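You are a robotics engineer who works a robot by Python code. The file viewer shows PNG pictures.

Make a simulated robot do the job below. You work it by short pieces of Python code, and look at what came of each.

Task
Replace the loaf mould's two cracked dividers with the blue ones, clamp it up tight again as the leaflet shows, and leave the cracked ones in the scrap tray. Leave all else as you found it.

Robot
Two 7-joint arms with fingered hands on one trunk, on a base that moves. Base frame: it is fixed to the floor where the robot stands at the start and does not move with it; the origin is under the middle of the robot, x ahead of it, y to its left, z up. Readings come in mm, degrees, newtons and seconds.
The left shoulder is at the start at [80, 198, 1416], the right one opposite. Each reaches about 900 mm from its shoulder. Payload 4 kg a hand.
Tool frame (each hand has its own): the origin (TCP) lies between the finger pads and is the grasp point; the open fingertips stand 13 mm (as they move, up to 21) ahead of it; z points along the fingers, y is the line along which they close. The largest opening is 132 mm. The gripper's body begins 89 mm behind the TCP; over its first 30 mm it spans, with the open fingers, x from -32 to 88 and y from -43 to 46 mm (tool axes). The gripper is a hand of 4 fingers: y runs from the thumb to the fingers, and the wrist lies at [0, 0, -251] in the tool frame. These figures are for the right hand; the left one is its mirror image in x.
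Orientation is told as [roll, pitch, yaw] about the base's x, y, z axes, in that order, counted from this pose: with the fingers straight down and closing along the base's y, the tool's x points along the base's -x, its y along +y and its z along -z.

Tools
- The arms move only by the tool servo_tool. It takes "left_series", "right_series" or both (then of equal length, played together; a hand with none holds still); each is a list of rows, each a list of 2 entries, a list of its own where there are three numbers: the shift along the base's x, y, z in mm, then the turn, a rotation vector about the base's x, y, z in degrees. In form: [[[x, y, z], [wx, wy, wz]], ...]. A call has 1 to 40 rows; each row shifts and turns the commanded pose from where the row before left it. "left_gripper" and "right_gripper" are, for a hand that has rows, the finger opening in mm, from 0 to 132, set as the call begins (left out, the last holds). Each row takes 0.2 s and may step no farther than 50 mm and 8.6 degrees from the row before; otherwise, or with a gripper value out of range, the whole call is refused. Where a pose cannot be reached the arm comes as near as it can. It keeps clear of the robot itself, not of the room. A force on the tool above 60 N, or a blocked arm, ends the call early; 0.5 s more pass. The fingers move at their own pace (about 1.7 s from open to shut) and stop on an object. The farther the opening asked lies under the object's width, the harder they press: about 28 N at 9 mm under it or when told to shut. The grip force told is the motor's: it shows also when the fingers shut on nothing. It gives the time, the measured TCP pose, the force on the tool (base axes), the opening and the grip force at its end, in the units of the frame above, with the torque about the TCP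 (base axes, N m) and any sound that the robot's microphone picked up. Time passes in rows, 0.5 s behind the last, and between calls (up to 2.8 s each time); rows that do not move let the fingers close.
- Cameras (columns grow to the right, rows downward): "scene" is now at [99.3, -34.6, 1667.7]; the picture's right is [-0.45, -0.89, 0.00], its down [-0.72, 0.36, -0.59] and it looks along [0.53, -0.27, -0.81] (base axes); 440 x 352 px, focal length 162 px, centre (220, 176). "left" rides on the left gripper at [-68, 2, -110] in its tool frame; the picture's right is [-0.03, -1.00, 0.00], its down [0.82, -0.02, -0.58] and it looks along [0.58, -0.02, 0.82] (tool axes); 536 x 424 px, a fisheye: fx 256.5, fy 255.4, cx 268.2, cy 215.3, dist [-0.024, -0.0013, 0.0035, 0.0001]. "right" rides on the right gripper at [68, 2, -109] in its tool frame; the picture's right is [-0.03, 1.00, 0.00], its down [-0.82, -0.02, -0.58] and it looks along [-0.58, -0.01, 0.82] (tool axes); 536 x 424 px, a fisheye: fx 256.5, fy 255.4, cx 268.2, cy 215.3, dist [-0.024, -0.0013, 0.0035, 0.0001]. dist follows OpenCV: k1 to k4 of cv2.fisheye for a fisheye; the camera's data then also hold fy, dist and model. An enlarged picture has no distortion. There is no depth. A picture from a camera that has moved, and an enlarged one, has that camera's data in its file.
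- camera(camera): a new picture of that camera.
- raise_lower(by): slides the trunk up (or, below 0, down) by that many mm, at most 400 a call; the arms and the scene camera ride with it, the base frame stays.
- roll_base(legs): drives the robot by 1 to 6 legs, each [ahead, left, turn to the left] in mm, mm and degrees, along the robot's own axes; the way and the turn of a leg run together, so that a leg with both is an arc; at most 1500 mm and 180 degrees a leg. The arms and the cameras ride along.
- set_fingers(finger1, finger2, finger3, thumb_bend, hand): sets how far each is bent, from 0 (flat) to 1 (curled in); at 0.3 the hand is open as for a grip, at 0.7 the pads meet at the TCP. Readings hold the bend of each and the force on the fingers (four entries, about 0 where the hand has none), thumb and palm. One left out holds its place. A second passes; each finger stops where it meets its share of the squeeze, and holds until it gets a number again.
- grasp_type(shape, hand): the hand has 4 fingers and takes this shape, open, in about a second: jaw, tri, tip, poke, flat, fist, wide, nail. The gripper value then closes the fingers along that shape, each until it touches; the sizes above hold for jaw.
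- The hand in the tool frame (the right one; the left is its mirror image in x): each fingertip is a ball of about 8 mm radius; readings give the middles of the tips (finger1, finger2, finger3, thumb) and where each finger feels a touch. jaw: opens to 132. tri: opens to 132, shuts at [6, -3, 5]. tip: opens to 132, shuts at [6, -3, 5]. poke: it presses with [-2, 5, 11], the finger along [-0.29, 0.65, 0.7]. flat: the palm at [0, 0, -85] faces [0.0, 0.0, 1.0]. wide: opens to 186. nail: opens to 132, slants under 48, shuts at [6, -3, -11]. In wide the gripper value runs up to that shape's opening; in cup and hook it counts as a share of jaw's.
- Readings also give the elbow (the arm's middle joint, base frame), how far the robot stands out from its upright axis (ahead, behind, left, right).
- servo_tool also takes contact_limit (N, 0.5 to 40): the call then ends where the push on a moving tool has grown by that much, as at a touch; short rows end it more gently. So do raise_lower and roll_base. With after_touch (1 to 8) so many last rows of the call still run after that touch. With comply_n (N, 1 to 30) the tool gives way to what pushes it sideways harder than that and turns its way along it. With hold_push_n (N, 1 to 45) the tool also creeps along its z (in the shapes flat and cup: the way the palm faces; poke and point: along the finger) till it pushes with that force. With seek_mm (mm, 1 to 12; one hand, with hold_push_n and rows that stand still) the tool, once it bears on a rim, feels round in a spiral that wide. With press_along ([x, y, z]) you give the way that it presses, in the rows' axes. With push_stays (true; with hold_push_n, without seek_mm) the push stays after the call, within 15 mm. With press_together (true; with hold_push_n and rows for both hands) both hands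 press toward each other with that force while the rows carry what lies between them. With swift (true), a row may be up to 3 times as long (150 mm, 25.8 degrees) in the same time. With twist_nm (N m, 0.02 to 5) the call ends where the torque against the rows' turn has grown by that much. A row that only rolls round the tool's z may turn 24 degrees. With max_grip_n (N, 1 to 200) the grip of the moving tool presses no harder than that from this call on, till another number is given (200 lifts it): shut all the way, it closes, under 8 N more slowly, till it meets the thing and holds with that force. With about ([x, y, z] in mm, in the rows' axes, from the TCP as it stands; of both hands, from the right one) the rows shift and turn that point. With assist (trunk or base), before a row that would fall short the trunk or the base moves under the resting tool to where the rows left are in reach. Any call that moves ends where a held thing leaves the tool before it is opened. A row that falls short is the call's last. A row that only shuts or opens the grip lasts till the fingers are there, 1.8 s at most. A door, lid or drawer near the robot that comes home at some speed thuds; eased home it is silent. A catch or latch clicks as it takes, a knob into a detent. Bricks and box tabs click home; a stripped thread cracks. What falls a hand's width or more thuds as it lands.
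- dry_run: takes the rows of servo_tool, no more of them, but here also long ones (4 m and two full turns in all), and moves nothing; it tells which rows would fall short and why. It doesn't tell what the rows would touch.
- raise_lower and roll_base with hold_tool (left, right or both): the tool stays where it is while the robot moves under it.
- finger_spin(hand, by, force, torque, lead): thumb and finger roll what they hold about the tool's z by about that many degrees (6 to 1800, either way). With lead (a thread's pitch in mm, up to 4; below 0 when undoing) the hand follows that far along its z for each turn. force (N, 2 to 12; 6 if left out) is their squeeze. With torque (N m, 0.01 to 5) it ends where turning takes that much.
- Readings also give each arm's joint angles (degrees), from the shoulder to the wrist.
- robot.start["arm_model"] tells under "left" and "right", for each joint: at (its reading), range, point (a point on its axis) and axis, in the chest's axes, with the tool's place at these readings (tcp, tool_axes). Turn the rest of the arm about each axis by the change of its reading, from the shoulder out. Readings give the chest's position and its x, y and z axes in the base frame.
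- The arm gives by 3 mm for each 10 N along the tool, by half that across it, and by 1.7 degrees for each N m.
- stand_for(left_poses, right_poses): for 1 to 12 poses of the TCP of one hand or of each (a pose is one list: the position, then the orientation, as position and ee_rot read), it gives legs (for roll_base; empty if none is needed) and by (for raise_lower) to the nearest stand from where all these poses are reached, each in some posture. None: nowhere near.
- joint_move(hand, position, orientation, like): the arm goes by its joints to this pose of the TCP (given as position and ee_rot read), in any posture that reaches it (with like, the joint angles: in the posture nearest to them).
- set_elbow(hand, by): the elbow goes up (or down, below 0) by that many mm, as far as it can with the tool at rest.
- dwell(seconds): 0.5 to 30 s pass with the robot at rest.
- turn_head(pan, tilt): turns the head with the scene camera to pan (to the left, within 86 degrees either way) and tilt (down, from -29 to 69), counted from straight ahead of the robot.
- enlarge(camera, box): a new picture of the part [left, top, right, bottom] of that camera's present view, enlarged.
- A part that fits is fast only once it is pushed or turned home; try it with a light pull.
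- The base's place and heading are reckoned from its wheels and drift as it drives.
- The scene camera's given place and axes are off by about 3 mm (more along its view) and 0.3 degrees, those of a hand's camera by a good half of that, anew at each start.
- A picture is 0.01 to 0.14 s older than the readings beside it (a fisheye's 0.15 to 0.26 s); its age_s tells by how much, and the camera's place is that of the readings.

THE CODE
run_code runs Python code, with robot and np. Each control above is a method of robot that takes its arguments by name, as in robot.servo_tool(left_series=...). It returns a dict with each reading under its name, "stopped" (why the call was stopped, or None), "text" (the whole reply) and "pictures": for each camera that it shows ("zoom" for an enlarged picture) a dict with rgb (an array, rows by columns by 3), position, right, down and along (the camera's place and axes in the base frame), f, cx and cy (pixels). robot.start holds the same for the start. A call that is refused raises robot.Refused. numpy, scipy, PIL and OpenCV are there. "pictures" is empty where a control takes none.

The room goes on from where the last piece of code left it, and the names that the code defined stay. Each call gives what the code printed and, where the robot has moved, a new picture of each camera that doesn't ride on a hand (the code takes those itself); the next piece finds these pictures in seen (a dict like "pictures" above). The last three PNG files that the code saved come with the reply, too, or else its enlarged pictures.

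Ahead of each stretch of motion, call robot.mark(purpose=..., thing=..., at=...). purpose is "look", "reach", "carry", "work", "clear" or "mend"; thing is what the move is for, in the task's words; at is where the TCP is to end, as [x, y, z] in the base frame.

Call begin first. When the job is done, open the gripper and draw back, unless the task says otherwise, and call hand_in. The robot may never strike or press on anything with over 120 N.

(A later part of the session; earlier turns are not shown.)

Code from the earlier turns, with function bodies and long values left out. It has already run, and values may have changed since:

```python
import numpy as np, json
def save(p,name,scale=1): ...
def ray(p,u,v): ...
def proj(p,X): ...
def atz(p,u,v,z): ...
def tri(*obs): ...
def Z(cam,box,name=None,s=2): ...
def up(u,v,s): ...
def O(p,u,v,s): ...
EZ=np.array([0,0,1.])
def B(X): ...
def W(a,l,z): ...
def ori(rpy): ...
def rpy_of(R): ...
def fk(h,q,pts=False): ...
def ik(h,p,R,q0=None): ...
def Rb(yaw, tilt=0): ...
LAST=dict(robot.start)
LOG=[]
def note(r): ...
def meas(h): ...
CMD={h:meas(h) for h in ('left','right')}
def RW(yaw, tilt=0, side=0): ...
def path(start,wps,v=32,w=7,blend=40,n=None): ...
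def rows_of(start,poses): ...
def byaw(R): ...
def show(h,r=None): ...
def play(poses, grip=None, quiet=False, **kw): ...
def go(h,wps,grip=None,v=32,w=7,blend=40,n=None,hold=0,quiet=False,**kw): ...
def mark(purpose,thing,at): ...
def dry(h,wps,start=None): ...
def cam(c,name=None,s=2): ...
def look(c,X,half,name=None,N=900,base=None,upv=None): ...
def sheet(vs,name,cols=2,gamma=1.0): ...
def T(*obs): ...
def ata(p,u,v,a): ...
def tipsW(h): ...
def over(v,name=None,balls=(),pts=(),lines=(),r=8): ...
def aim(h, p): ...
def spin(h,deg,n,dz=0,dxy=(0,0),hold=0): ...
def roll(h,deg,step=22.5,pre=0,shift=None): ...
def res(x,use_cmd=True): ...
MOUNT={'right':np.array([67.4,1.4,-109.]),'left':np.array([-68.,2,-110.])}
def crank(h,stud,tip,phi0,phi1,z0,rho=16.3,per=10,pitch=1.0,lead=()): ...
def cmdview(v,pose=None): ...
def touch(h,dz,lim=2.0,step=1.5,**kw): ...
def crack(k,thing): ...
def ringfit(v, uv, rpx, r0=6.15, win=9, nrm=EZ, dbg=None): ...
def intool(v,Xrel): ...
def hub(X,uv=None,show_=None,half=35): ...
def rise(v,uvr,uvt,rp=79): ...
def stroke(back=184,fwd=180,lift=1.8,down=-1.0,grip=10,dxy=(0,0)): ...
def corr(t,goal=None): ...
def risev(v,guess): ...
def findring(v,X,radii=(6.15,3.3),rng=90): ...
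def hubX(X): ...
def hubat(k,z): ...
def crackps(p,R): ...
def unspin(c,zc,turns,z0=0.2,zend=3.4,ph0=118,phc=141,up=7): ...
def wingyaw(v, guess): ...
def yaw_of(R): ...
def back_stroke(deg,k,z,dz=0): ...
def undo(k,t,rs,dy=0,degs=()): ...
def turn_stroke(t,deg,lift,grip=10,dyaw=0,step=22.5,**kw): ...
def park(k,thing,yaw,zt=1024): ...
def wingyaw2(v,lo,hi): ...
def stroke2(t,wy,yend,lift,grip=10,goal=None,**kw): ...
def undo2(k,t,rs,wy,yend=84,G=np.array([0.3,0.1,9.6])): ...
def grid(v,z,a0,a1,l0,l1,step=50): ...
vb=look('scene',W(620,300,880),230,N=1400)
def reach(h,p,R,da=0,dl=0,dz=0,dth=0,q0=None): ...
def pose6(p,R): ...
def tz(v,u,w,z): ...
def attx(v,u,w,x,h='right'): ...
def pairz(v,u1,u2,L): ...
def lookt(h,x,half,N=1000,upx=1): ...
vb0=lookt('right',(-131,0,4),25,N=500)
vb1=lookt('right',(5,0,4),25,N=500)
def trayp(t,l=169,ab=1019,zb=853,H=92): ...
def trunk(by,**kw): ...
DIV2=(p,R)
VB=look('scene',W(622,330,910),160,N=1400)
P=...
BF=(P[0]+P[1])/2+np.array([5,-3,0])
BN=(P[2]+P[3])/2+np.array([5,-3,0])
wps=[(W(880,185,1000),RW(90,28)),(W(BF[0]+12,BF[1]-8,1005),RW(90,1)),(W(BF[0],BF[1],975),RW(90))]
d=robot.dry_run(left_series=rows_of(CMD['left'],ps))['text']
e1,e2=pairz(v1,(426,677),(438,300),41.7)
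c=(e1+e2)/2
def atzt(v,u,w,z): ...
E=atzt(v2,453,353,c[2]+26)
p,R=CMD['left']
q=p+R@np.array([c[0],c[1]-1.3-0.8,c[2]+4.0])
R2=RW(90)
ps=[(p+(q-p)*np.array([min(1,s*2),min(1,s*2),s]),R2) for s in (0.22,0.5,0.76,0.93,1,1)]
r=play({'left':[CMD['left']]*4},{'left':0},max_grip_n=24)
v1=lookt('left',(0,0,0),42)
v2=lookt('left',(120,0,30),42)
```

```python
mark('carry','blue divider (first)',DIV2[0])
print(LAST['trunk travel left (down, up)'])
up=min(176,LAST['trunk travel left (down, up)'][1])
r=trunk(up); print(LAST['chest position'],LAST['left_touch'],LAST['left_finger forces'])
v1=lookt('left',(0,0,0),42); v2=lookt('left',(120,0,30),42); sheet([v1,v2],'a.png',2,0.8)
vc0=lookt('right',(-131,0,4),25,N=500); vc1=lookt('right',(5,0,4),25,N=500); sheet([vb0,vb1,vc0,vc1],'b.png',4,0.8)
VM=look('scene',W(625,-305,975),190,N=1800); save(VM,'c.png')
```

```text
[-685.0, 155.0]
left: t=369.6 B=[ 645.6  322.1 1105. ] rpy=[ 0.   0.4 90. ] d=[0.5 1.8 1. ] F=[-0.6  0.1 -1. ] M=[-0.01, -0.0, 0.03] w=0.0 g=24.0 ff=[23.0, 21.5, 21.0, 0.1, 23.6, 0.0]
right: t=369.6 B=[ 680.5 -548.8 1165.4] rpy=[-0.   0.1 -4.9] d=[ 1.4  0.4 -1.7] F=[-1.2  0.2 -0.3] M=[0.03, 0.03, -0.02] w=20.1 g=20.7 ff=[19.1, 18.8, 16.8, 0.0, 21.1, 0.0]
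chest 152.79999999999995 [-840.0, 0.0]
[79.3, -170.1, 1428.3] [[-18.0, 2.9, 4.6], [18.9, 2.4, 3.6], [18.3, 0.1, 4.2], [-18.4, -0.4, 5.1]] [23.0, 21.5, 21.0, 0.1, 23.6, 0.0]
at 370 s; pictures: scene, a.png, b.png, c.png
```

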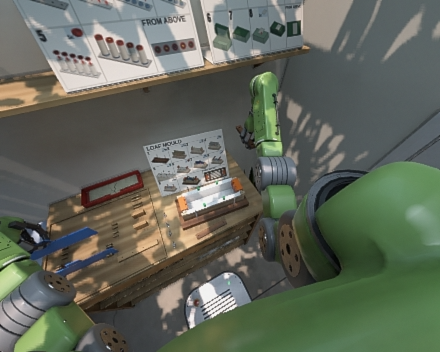

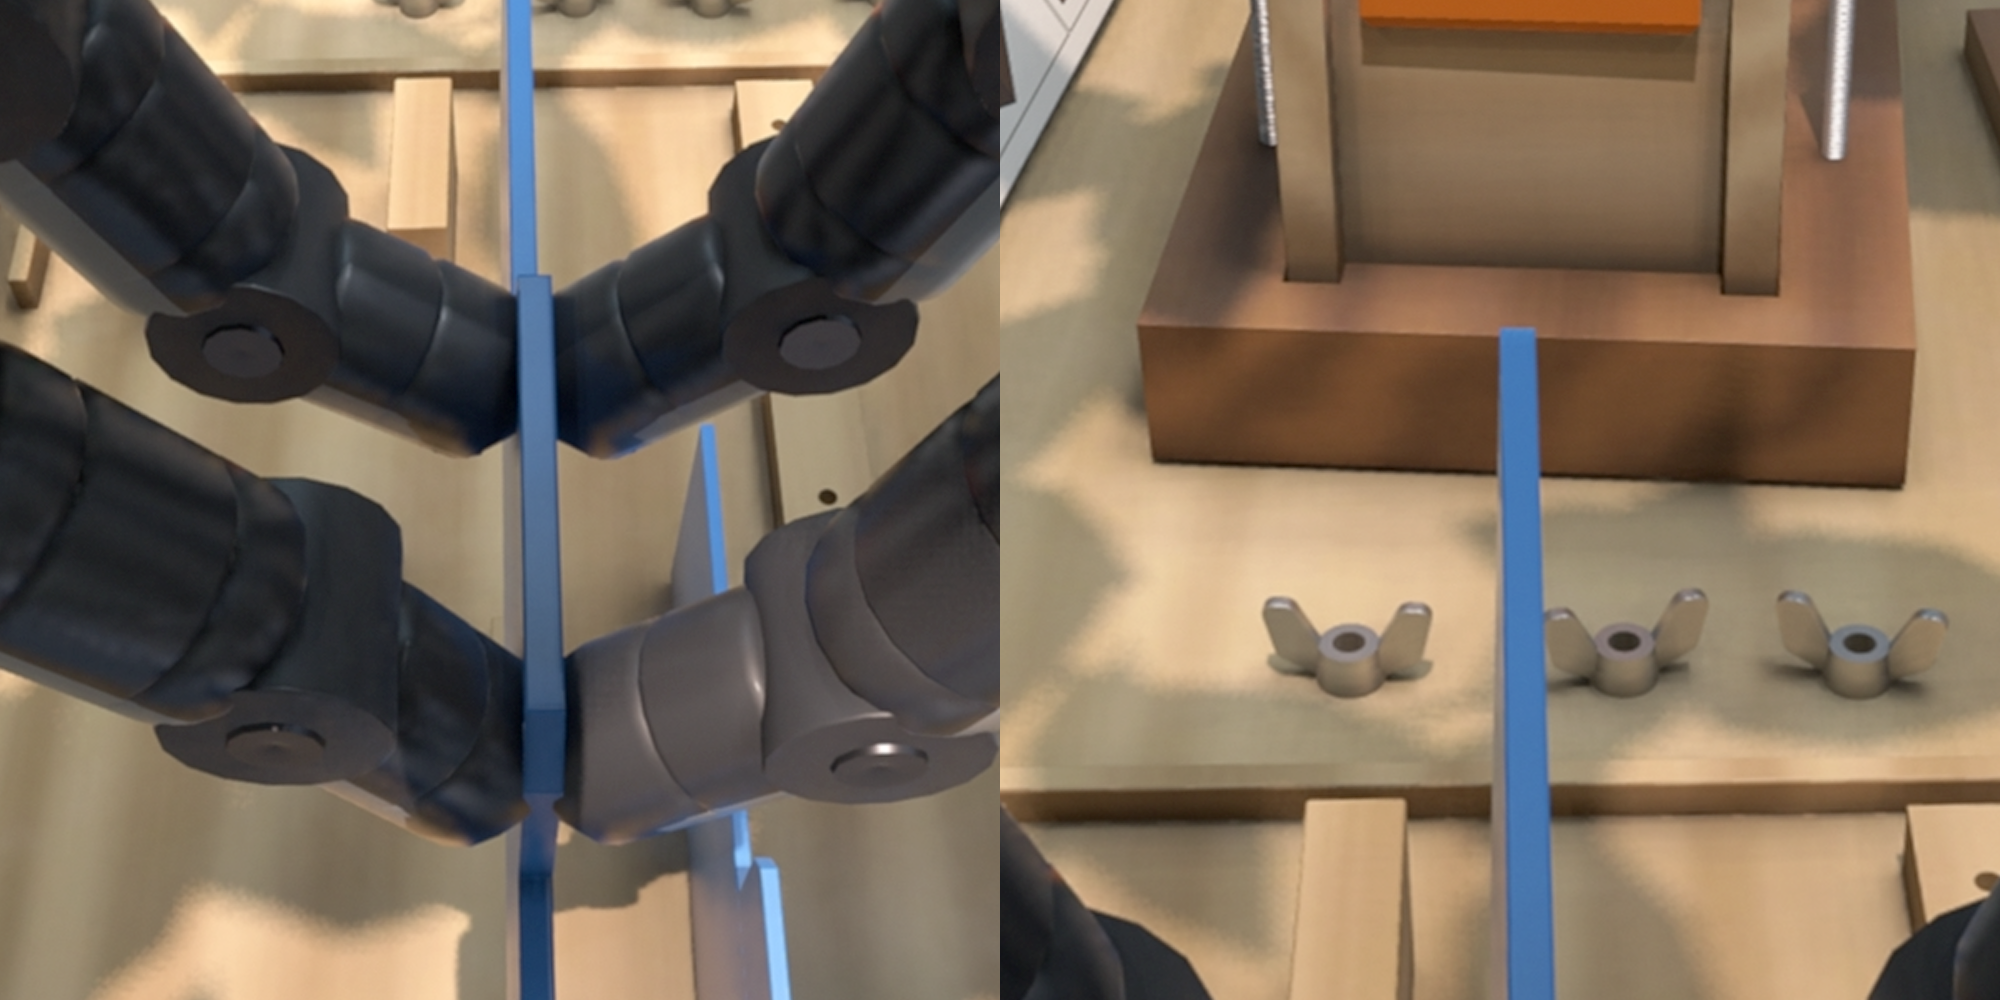

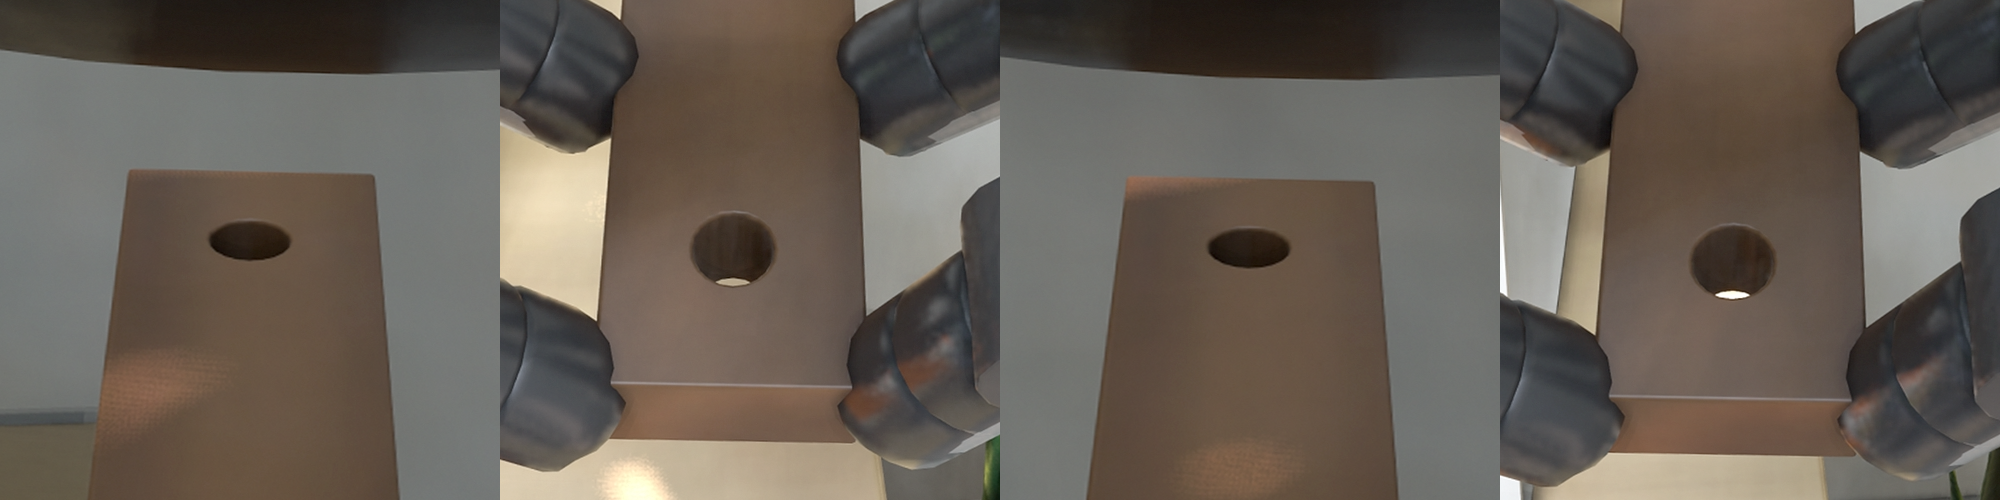

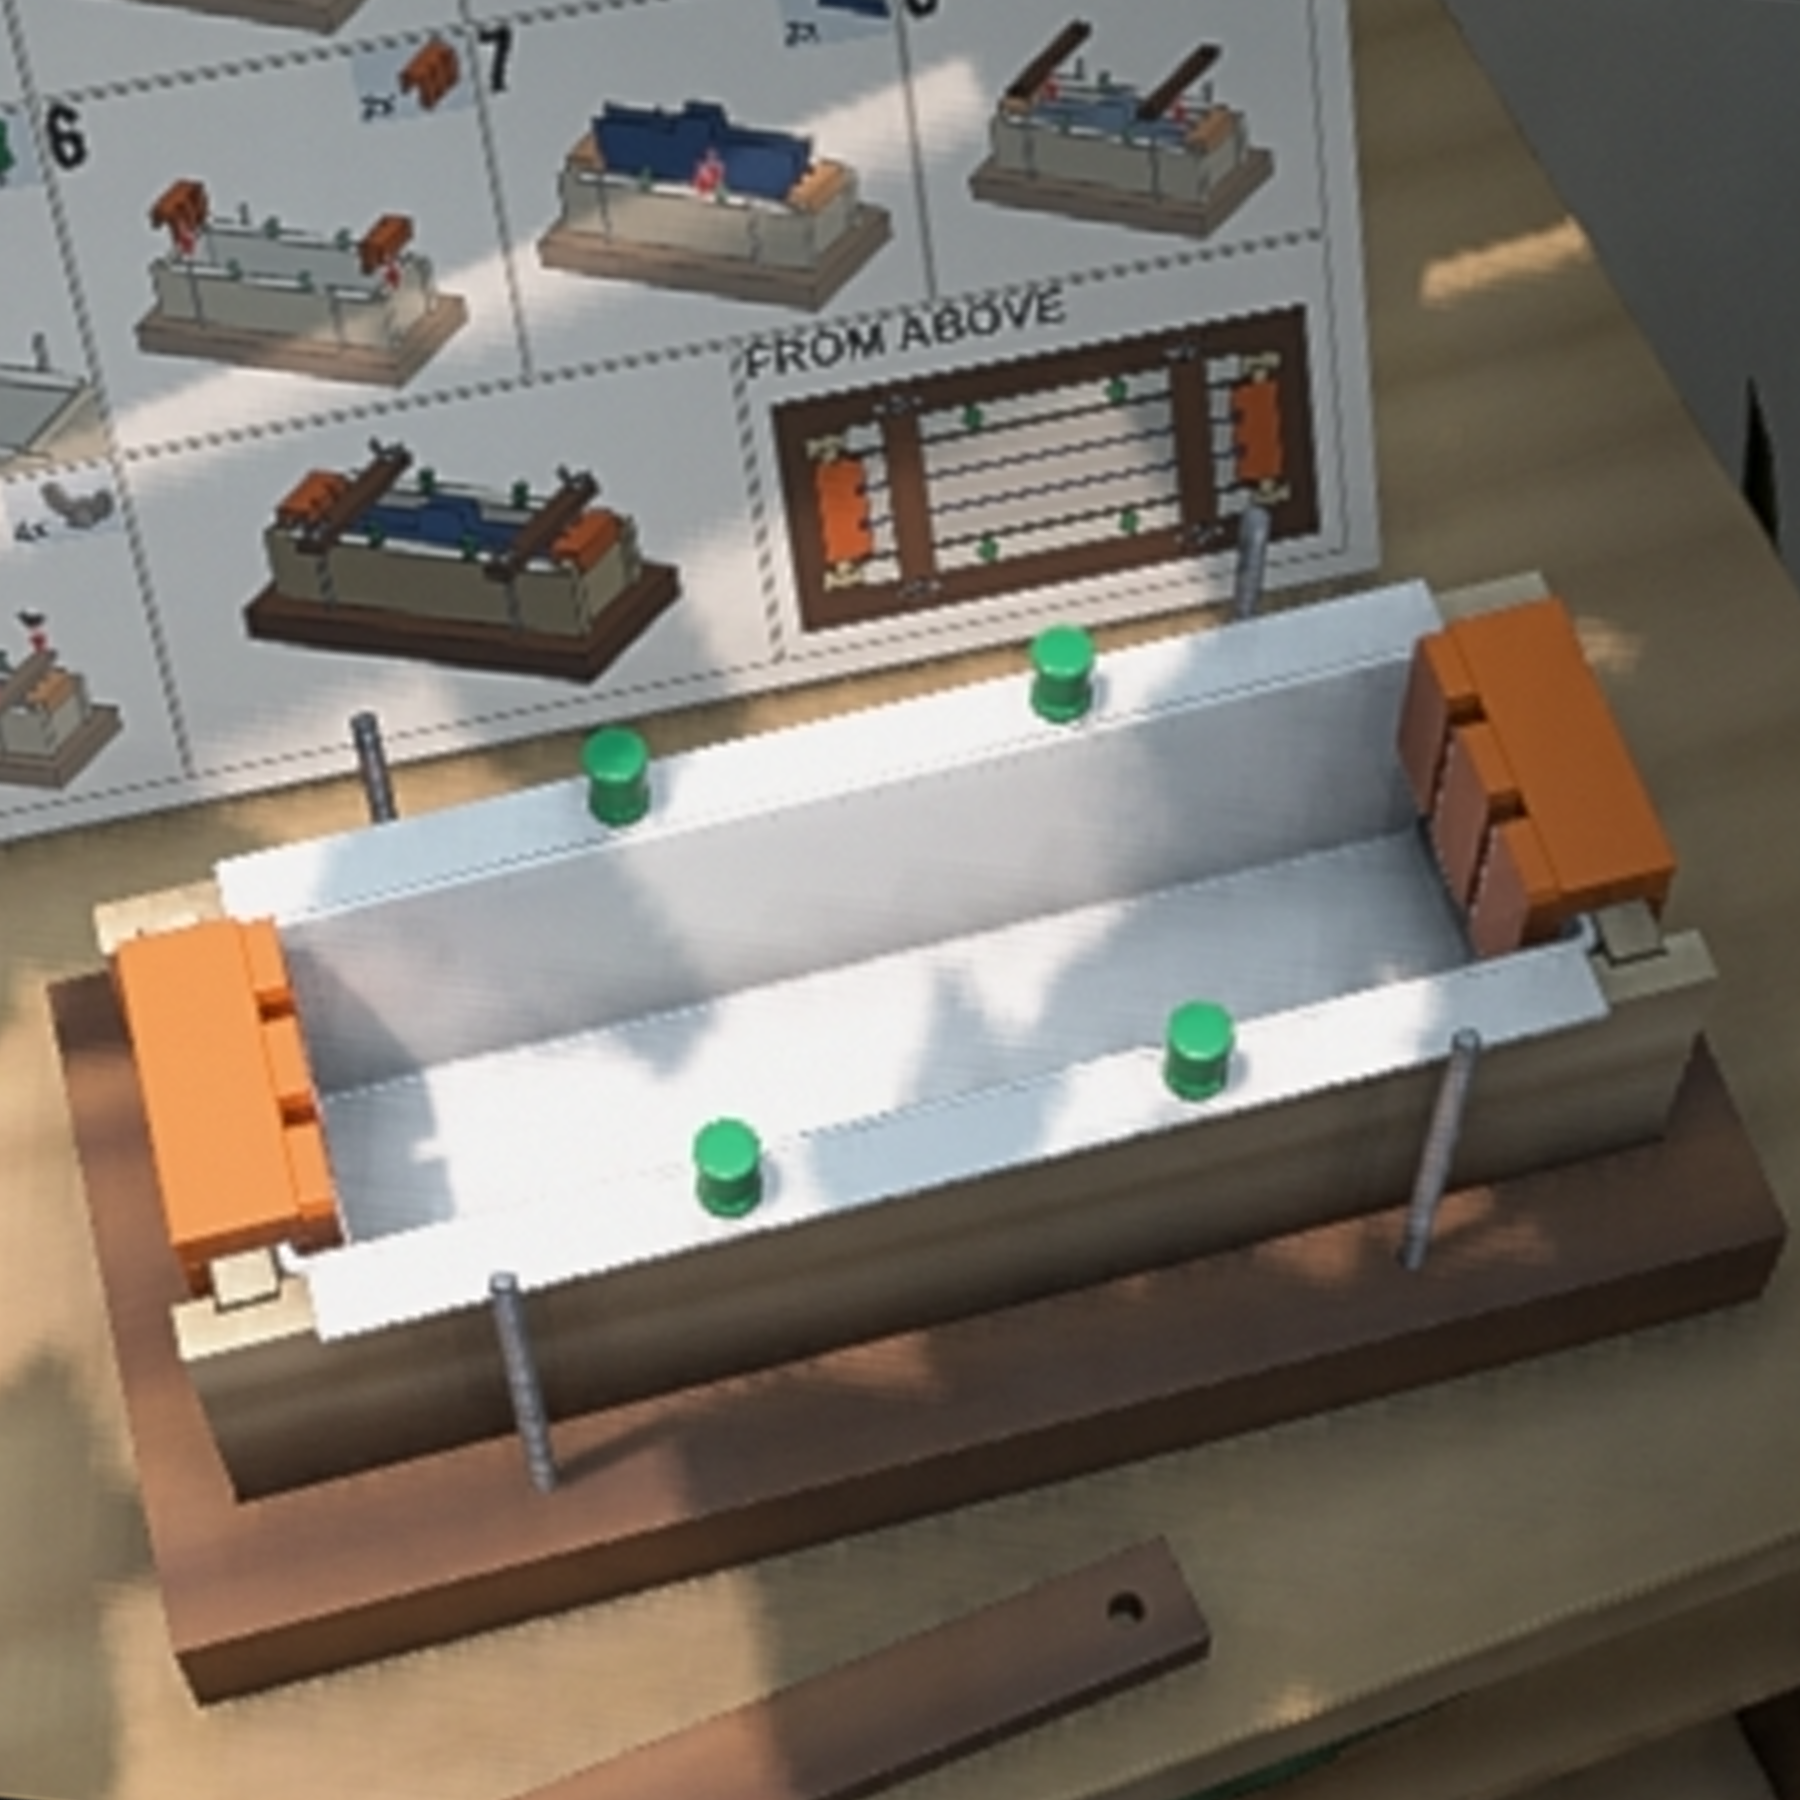

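```python
for r in LOG:
    if r['clock']>298 and 'right_width' in r: print(r['clock'],r['right_width'],r['right_finger forces'][:5],r['right_fingertips'],r.get('right_touch'))
print(LAST['right_width'])
def tfix(h,box):
    return Z(h,box)
z=Z('right',[208,150,328,290]); save(z,'a.png')
vs=look('scene',meas('right')[0]+W(50,0,-10),110,N=1000); save(vs,'b.png')
```

```text
299.4 21.2 [18.4, 17.6, 16.5, 0.0, 19.6] [[17.3, 18.7, 5.2], [-18.8, 17.9, 5.0], [-17.1, -16.9, 4.2], [18.1, -17.2, 5.3]] [[18.2, 13.1, 4.8], [-17.4, 14.6, 4.8], [-18.2, -12.2, 4.8], [18.1, -11.6, 4.9]]
300.9 21.2 [18.5, 17.7, 16.5, 0.0, 19.5] [[17.3, 18.7, 5.2], [-18.8, 17.9, 5.0], [-17.1, -16.9, 4.2], [18.1, -17.2, 5.3]] [[18.4, 14.4, 4.4], [-17.8, 13.5, 5.0], [-17.7, -12.3, 3.4], [17.8, -11.9, 4.5]]
302.4 21.2 [18.6, 17.7, 16.6, 0.0, 19.6] [[17.3, 18.7, 5.2], [-18.8, 17.9, 5.0], [-17.1, -16.9, 4.2], [18.1, -17.2, 5.3]] [[17.8, 14.1, 4.7], [-18.1, 13.9, 5.1], [-18.0, -12.5, 4.6], [18.6, -12.1, 5.1]]
307.1 20.9 [18.8, 18.2, 16.9, 0.0, 20.1] [[17.3, 18.7, 5.2], [-18.8, 18.0, 3.7], [-17.1, -16.9, 4.2], [18.1, -17.2, 5.3]] [[18.1, 14.6, 4.7], [-18.2, 14.2, 4.3], [-17.9, -13.7, 3.7], [17.7, -11.9, 4.8]]
310.2 20.9 [18.8, 18.3, 16.9, 0.0, 20.1] [[17.3, 18.7, 5.2], [-18.8, 18.0, 3.7], [-17.1, -16.9, 4.2], [18.1, -17.2, 5.3]] [[17.9, 14.1, 5.0], [-19.2, 13.3, 3.5], [-17.8, -12.8, 4.7], [18.5, -12.1, 4.9]]
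311.6 20.9 [18.8, 18.2, 16.9, 0.0, 20.3] [[17.3, 18.7, 5.2], [-18.8, 18.0, 3.7], [-17.1, -16.9, 4.2], [18.1, -17.2, 5.3]] [[17.9, 13.8, 4.6], [-18.9, 13.5, 4.1], [-17.9, -12.2, 3.5], [17.7, -12.0, 5.1]]
313.0 20.9 [18.9, 18.2, 16.9, 0.0, 20.1] [[17.3, 18.7, 5.2], [-18.8, 18.0, 3.7], [-17.1, -16.9, 4.2], [18.1, -17.2, 5.3]] [[18.3, 14.1, 5.1], [-18.2, 13.3, 3.7], [-17.9, -13.3, 4.2], [18.2, -12.3, 5.1]]
315.4 20.9 [18.8, 18.3, 16.9, 0.0, 20.2] [[17.3, 18.7, 5.2], [-18.8, 18.0, 3.7], [-17.1, -16.9, 4.2], [18.1, -17.2, 5.3]] [[18.5, 14.0, 5.0], [-17.6, 13.4, 3.8], [-17.4, -13.6, 3.9], [18.1, -12.4, 4.5]]
320.3 20.9 [18.8, 18.2, 17.0, 0.0, 20.2] [[17.3, 18.7, 5.2], [-18.8, 18.0, 3.7], [-17.1, -16.9, 4.2], [18.1, -17.2, 5.3]] [[18.3, 14.5, 4.5], [-17.7, 13.3, 4.1], [-18.6, -12.3, 4.3], [17.5, -11.8, 5.1]]
323.2 20.9 [18.8, 18.2, 17.0, 0.1, 20.3] [[17.3, 18.7, 5.2], [-18.8, 18.0, 3.7], [-17.1, -16.9, 4.2], [18.1, -17.2, 5.3]] [[18.4, 13.6, 5.2], [-17.6, 12.9, 3.8], [-18.4, -13.5, 3.9], [18.3, -11.9, 4.8]]
325.7 20.9 [18.9, 18.2, 16.9, 0.1, 20.3] [[17.3, 18.7, 5.2], [-18.8, 18.0, 3.7], [-17.1, -16.9, 4.2], [18.1, -17.2, 5.3]] [[17.9, 13.4, 4.9], [-17.9, 12.6, 3.9], [-18.5, -13.0, 3.8], [17.4, -11.9, 5.0]]
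328.0 20.9 [18.8, 18.3, 16.9, 0.1, 20.2] [[17.3, 18.7, 5.2], [-18.8, 18.0, 3.7], [-17.1, -16.9, 4.2], [18.1, -17.2, 5.3]] [[17.8, 13.7, 5.5], [-18.8, 13.2, 4.2], [-17.8, -12.8, 4.0], [17.7, -12.0, 4.4]]
329.8 20.9 [18.9, 18.2, 16.9, 0.1, 20.1] [[17.3, 18.7, 5.2], [-18.8, 18.0, 3.7], [-17.1, -16.9, 4.2], [18.1, -17.2, 5.3]] [[18.2, 13.4, 4.8], [-17.8, 12.8, 4.1], [-18.4, -12.8, 4.3], [18.0, -11.1, 5.0]]
332.1 20.9 [18.9, 18.2, 16.9, 0.0, 20.0] [[17.3, 18.7, 5.2], [-18.8, 18.0, 3.7], [-17.1, -16.9, 4.2], [18.1, -17.2, 5.3]] [[18.0, 13.3, 4.5], [-18.5, 12.9, 3.4], [-18.1, -12.7, 4.1], [17.7, -12.2, 5.3]]
334.4 19.8 [19.0, 18.0, 18.2, 0.0, 19.0] [[17.3, 18.7, 5.2], [-18.8, 18.0, 3.7], [-17.1, -16.9, 4.2], [20.2, -17.4, 5.4]] [[18.6, 14.1, 4.8], [-18.0, 13.4, 3.4], [-17.7, -13.1, 3.7], [17.3, -12.7, 5.5]]
335.7 19.8 [19.0, 18.0, 18.2, 0.0, 19.0] [[17.3, 18.7, 5.2], [-18.8, 18.0, 3.7], [-17.1, -16.9, 4.2], [20.2, -17.4, 5.4]] [[18.0, 14.5, 5.7], [-18.4, 13.1, 3.5], [-19.1, -12.6, 3.9], [18.6, -11.6, 4.6]]
340.6 20.2 [18.7, 19.0, 17.4, 0.0, 20.3] [[17.3, 18.7, 5.2], [-18.8, 18.0, 3.7], [-17.1, -16.9, 4.2], [18.1, -17.7, 5.0]] [[18.3, 13.7, 5.0], [-17.8, 14.0, 3.6], [-18.0, -11.7, 4.3], [18.3, -12.0, 4.8]]
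341.9 20.2 [18.6, 19.0, 17.3, 0.0, 20.2] [[17.3, 18.7, 5.2], [-18.8, 18.0, 3.7], [-17.1, -16.9, 4.2], [18.1, -17.7, 5.0]] [[18.2, 13.7, 5.2], [-18.3, 13.8, 4.6], [-18.1, -12.4, 4.4], [17.9, -11.6, 4.5]]
343.7 20.2 [18.5, 19.0, 17.3, 0.0, 20.2] [[17.3, 18.7, 5.2], [-18.8, 18.0, 3.7], [-17.1, -16.9, 4.2], [18.1, -17.7, 5.0]] [[18.7, 14.3, 5.3], [-17.6, 14.6, 4.3], [-18.0, -12.3, 3.2], [18.2, -12.4, 5.5]]
347.0 20.2 [18.8, 18.6, 17.7, 0.0, 20.0] [[17.3, 18.7, 5.2], [-18.8, 18.0, 3.7], [-17.1, -16.9, 4.2], [18.1, -17.7, 5.0]] [[18.1, 14.4, 4.7], [-17.4, 14.6, 4.1], [-17.5, -13.2, 3.8], [17.5, -12.0, 4.9]]
354.2 20.2 [19.6, 18.6, 17.3, 0.0, 20.8] [[17.3, 18.7, 5.2], [-18.8, 18.0, 3.7], [-17.1, -16.9, 4.2], [18.0, -16.5, 4.3]] [[18.4, 13.5, 4.4], [-18.0, 12.8, 4.1], [-19.0, -12.8, 3.6], [18.4, -12.0, 4.8]]
356.2 20.1 [19.1, 19.1, 16.9, 0.0, 21.1] [[17.3, 18.7, 5.2], [-17.7, 18.0, 5.2], [-17.1, -16.9, 4.2], [18.7, -17.4, 5.4]] [[17.6, 13.5, 4.8], [-18.3, 14.2, 4.4], [-18.1, -12.1, 3.9], [18.1, -12.1, 5.2]]
358.6 20.1 [19.1, 18.8, 16.9, 0.0, 21.1] [[17.3, 18.7, 5.2], [-17.7, 18.0, 5.2], [-17.1, -16.9, 4.2], [18.7, -17.4, 5.4]] [[17.6, 13.8, 5.2], [-18.1, 13.8, 4.4], [-18.2, -12.2, 4.3], [18.5, -12.4, 5.3]]
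360.5 20.1 [19.1, 18.9, 16.9, 0.1, 21.0] [[17.3, 18.7, 5.2], [-17.7, 18.0, 5.2], [-17.1, -16.9, 4.2], [18.7, -17.4, 5.4]] [[18.4, 14.1, 4.9], [-17.5, 14.3, 4.4], [-18.1, -12.6, 4.0], [18.4, -11.8, 5.2]]
363.8 20.1 [19.1, 18.9, 16.9, 0.0, 21.1] [[17.3, 18.7, 5.2], [-17.7, 18.0, 5.2], [-17.1, -16.9, 4.2], [18.7, -17.4, 5.4]] [[17.2, 13.5, 5.0], [-18.1, 14.1, 4.5], [-17.6, -11.5, 4.0], [18.4, -11.9, 5.0]]
365.6 20.1 [19.1, 18.9, 17.0, 0.0, 21.0] [[17.3, 18.7, 5.2], [-17.7, 18.0, 5.2], [-17.1, -16.9, 4.2], [18.7, -17.4, 5.4]] [[17.6, 14.0, 5.2], [-17.8, 13.3, 5.0], [-18.1, -11.9, 4.4], [17.8, -11.6, 4.2]]
367.2 20.1 [19.0, 18.9, 16.9, 0.0, 21.1] [[17.3, 18.7, 5.2], [-17.7, 18.0, 5.2], [-17.1, -16.9, 4.2], [18.7, -17.4, 5.4]] [[18.3, 14.7, 5.0], [-17.7, 13.9, 4.9], [-17.6, -12.1, 4.1], [18.2, -11.8, 5.0]]
369.6 20.1 [19.1, 18.8, 16.8, 0.0, 21.1] [[17.3, 18.7, 5.2], [-17.7, 18.0, 5.2], [-17.1, -16.9, 4.2], [18.7, -17.4, 5.4]] [[17.5, 13.9, 5.2], [-18.5, 13.9, 5.0], [-18.3, -12.6, 3.7], [17.9, -12.1, 4.8]]
20.1
at 370 s; pictures: a.png, b.png
```

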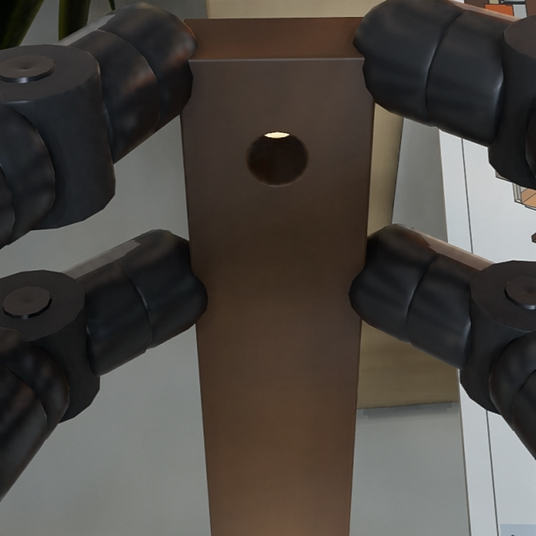

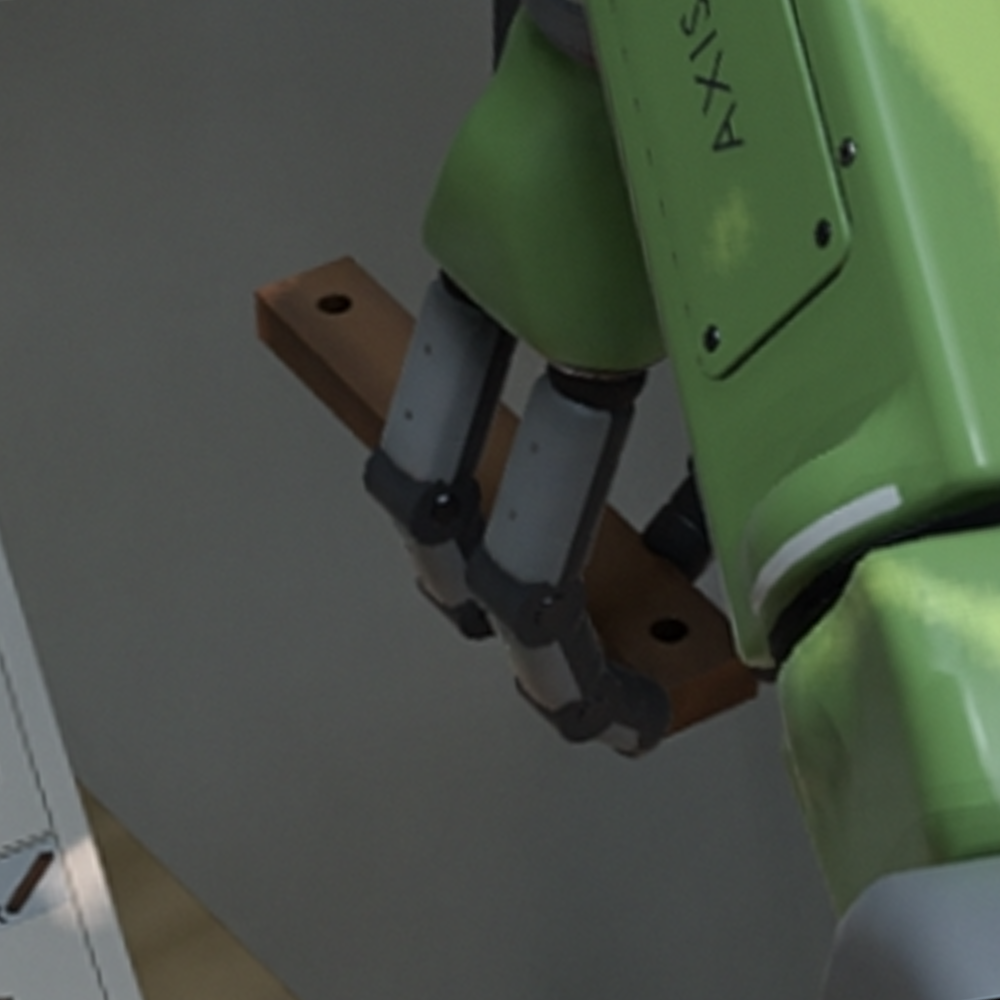

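```python
e1,e2=pairz(v1,(545,708),(535,275),41.7); c=(e1+e2)/2; print(e1,e2)
print('end',atzt(v2,517,328,c[2]+26),'bottom left face',atzt(v1,505,600,c[2]+97),atzt(v2,493,900,c[2]+97),'top left edge',atzt(v2,1504-1000,900,c[2]+26))
print(B(DIV2[0]))
hovF=(W(642.3,-306.6,1075),RW(84.6))
pl=path(CMD['left'],[(W(644,-100,1104),RW(86)),(W(642.3,-306.6,1102),RW(84.6)),hovF],v=40,w=5,blend=14); pl+=[pl[-1]]*3
pr=path(CMD['right'],[(W(680,-552,1028),CMD['right'][1])],v=20); pr+=[pr[-1]]*(len(pl)-len(pr))
print([np.round(B(x[0])).tolist() for x in pl[-9:]])
d=robot.dry_run(right_series=rows_of(CMD['right'],pr),left_series=rows_of(CMD['left'],pl))['text']; print(d[:100],len(pl))
```

```text
[-20.9   3.4  -5.3] [20.8  3.1 -5.3]
end [133.5   1.5  20.7] bottom left face [40.4 -1.  91.7] [136.1  -1.7  91.7] top left edge [64.3  0.3 20.7]
[ 642.1 -307.   985.6]
[[643.0, -181.0, 1103.0], [643.0, -219.0, 1103.0], [643.0, -257.0, 1102.0], [642.0, -293.0, 1102.0], [642.0, -307.0, 1087.0], [642.0, -307.0, 1075.0], [642.0, -307.0, 1075.0], [642.0, -307.0, 1075.0], [642.0, -307.0, 1075.0]]
every row is in reach
left fingertips at the last pose, as now bent (base frame): [[469.0, -518.0, 1 22
at 370 s; pictures: scene
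```

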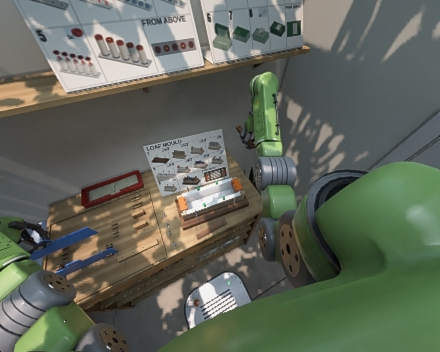

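```python
topF=(W(642.3,-306.6,1094),RW(84.6))
pl=path(CMD['left'],[(W(644,-100,1104),RW(86)),topF],v=40,w=5,blend=40); pl+=[(topF[0]-EZ*d,topF[1]) for d in (7,14,19,19,19,19)]
pr=path(CMD['right'],[(W(680,-552,1028),CMD['right'][1])],v=20); pr+=[pr[-1]]*(len(pl)-len(pr))
r=play({'left':pl,'right':pr})
def slotviews(a,z=980):
    l=-307+(641.6-a)*0.0945*1.0
    XR=W(a-133*0.0941,l-133*0.9956,z)
    v1=look('right',XR,28,N=1000); v2=look('left',XR,40,N=1000,upv=EZ); return v1,v2
v1,v2=slotviews(641.6); sheet([v1,v2],'a.png',2,0.8)
vs=look('scene',W(630,-305,1000),170,N=1400); save(vs,'b.png')
save(cam('left'),'c.png',3)
```

```text
left: t=374.9 B=[ 643.8 -305.4 1076.3] rpy=[ 0.2  0.6 84.8] d=[1.5 1.2 1.3] F=[ 0.1 -0.3 -0.8] M=[0.02, -0.0, 0.0] w=0.0 g=23.9 ff=[23.3, 21.1, 21.0, 0.1, 23.2, 0.1]
right: t=374.9 B=[ 680.7 -552.6 1025.4] rpy=[ 0.1  0.1 -4.9] d=[ 0.7 -0.6 -2.6] F=[-0.8  0.1 -0.5] M=[-0.02, 0.02, -0.02] w=20.1 g=20.2 ff=[19.8, 18.4, 17.9, 0.0, 20.4, 0.0]
at 375 s; pictures: scene, a.png, b.png, c.png
```

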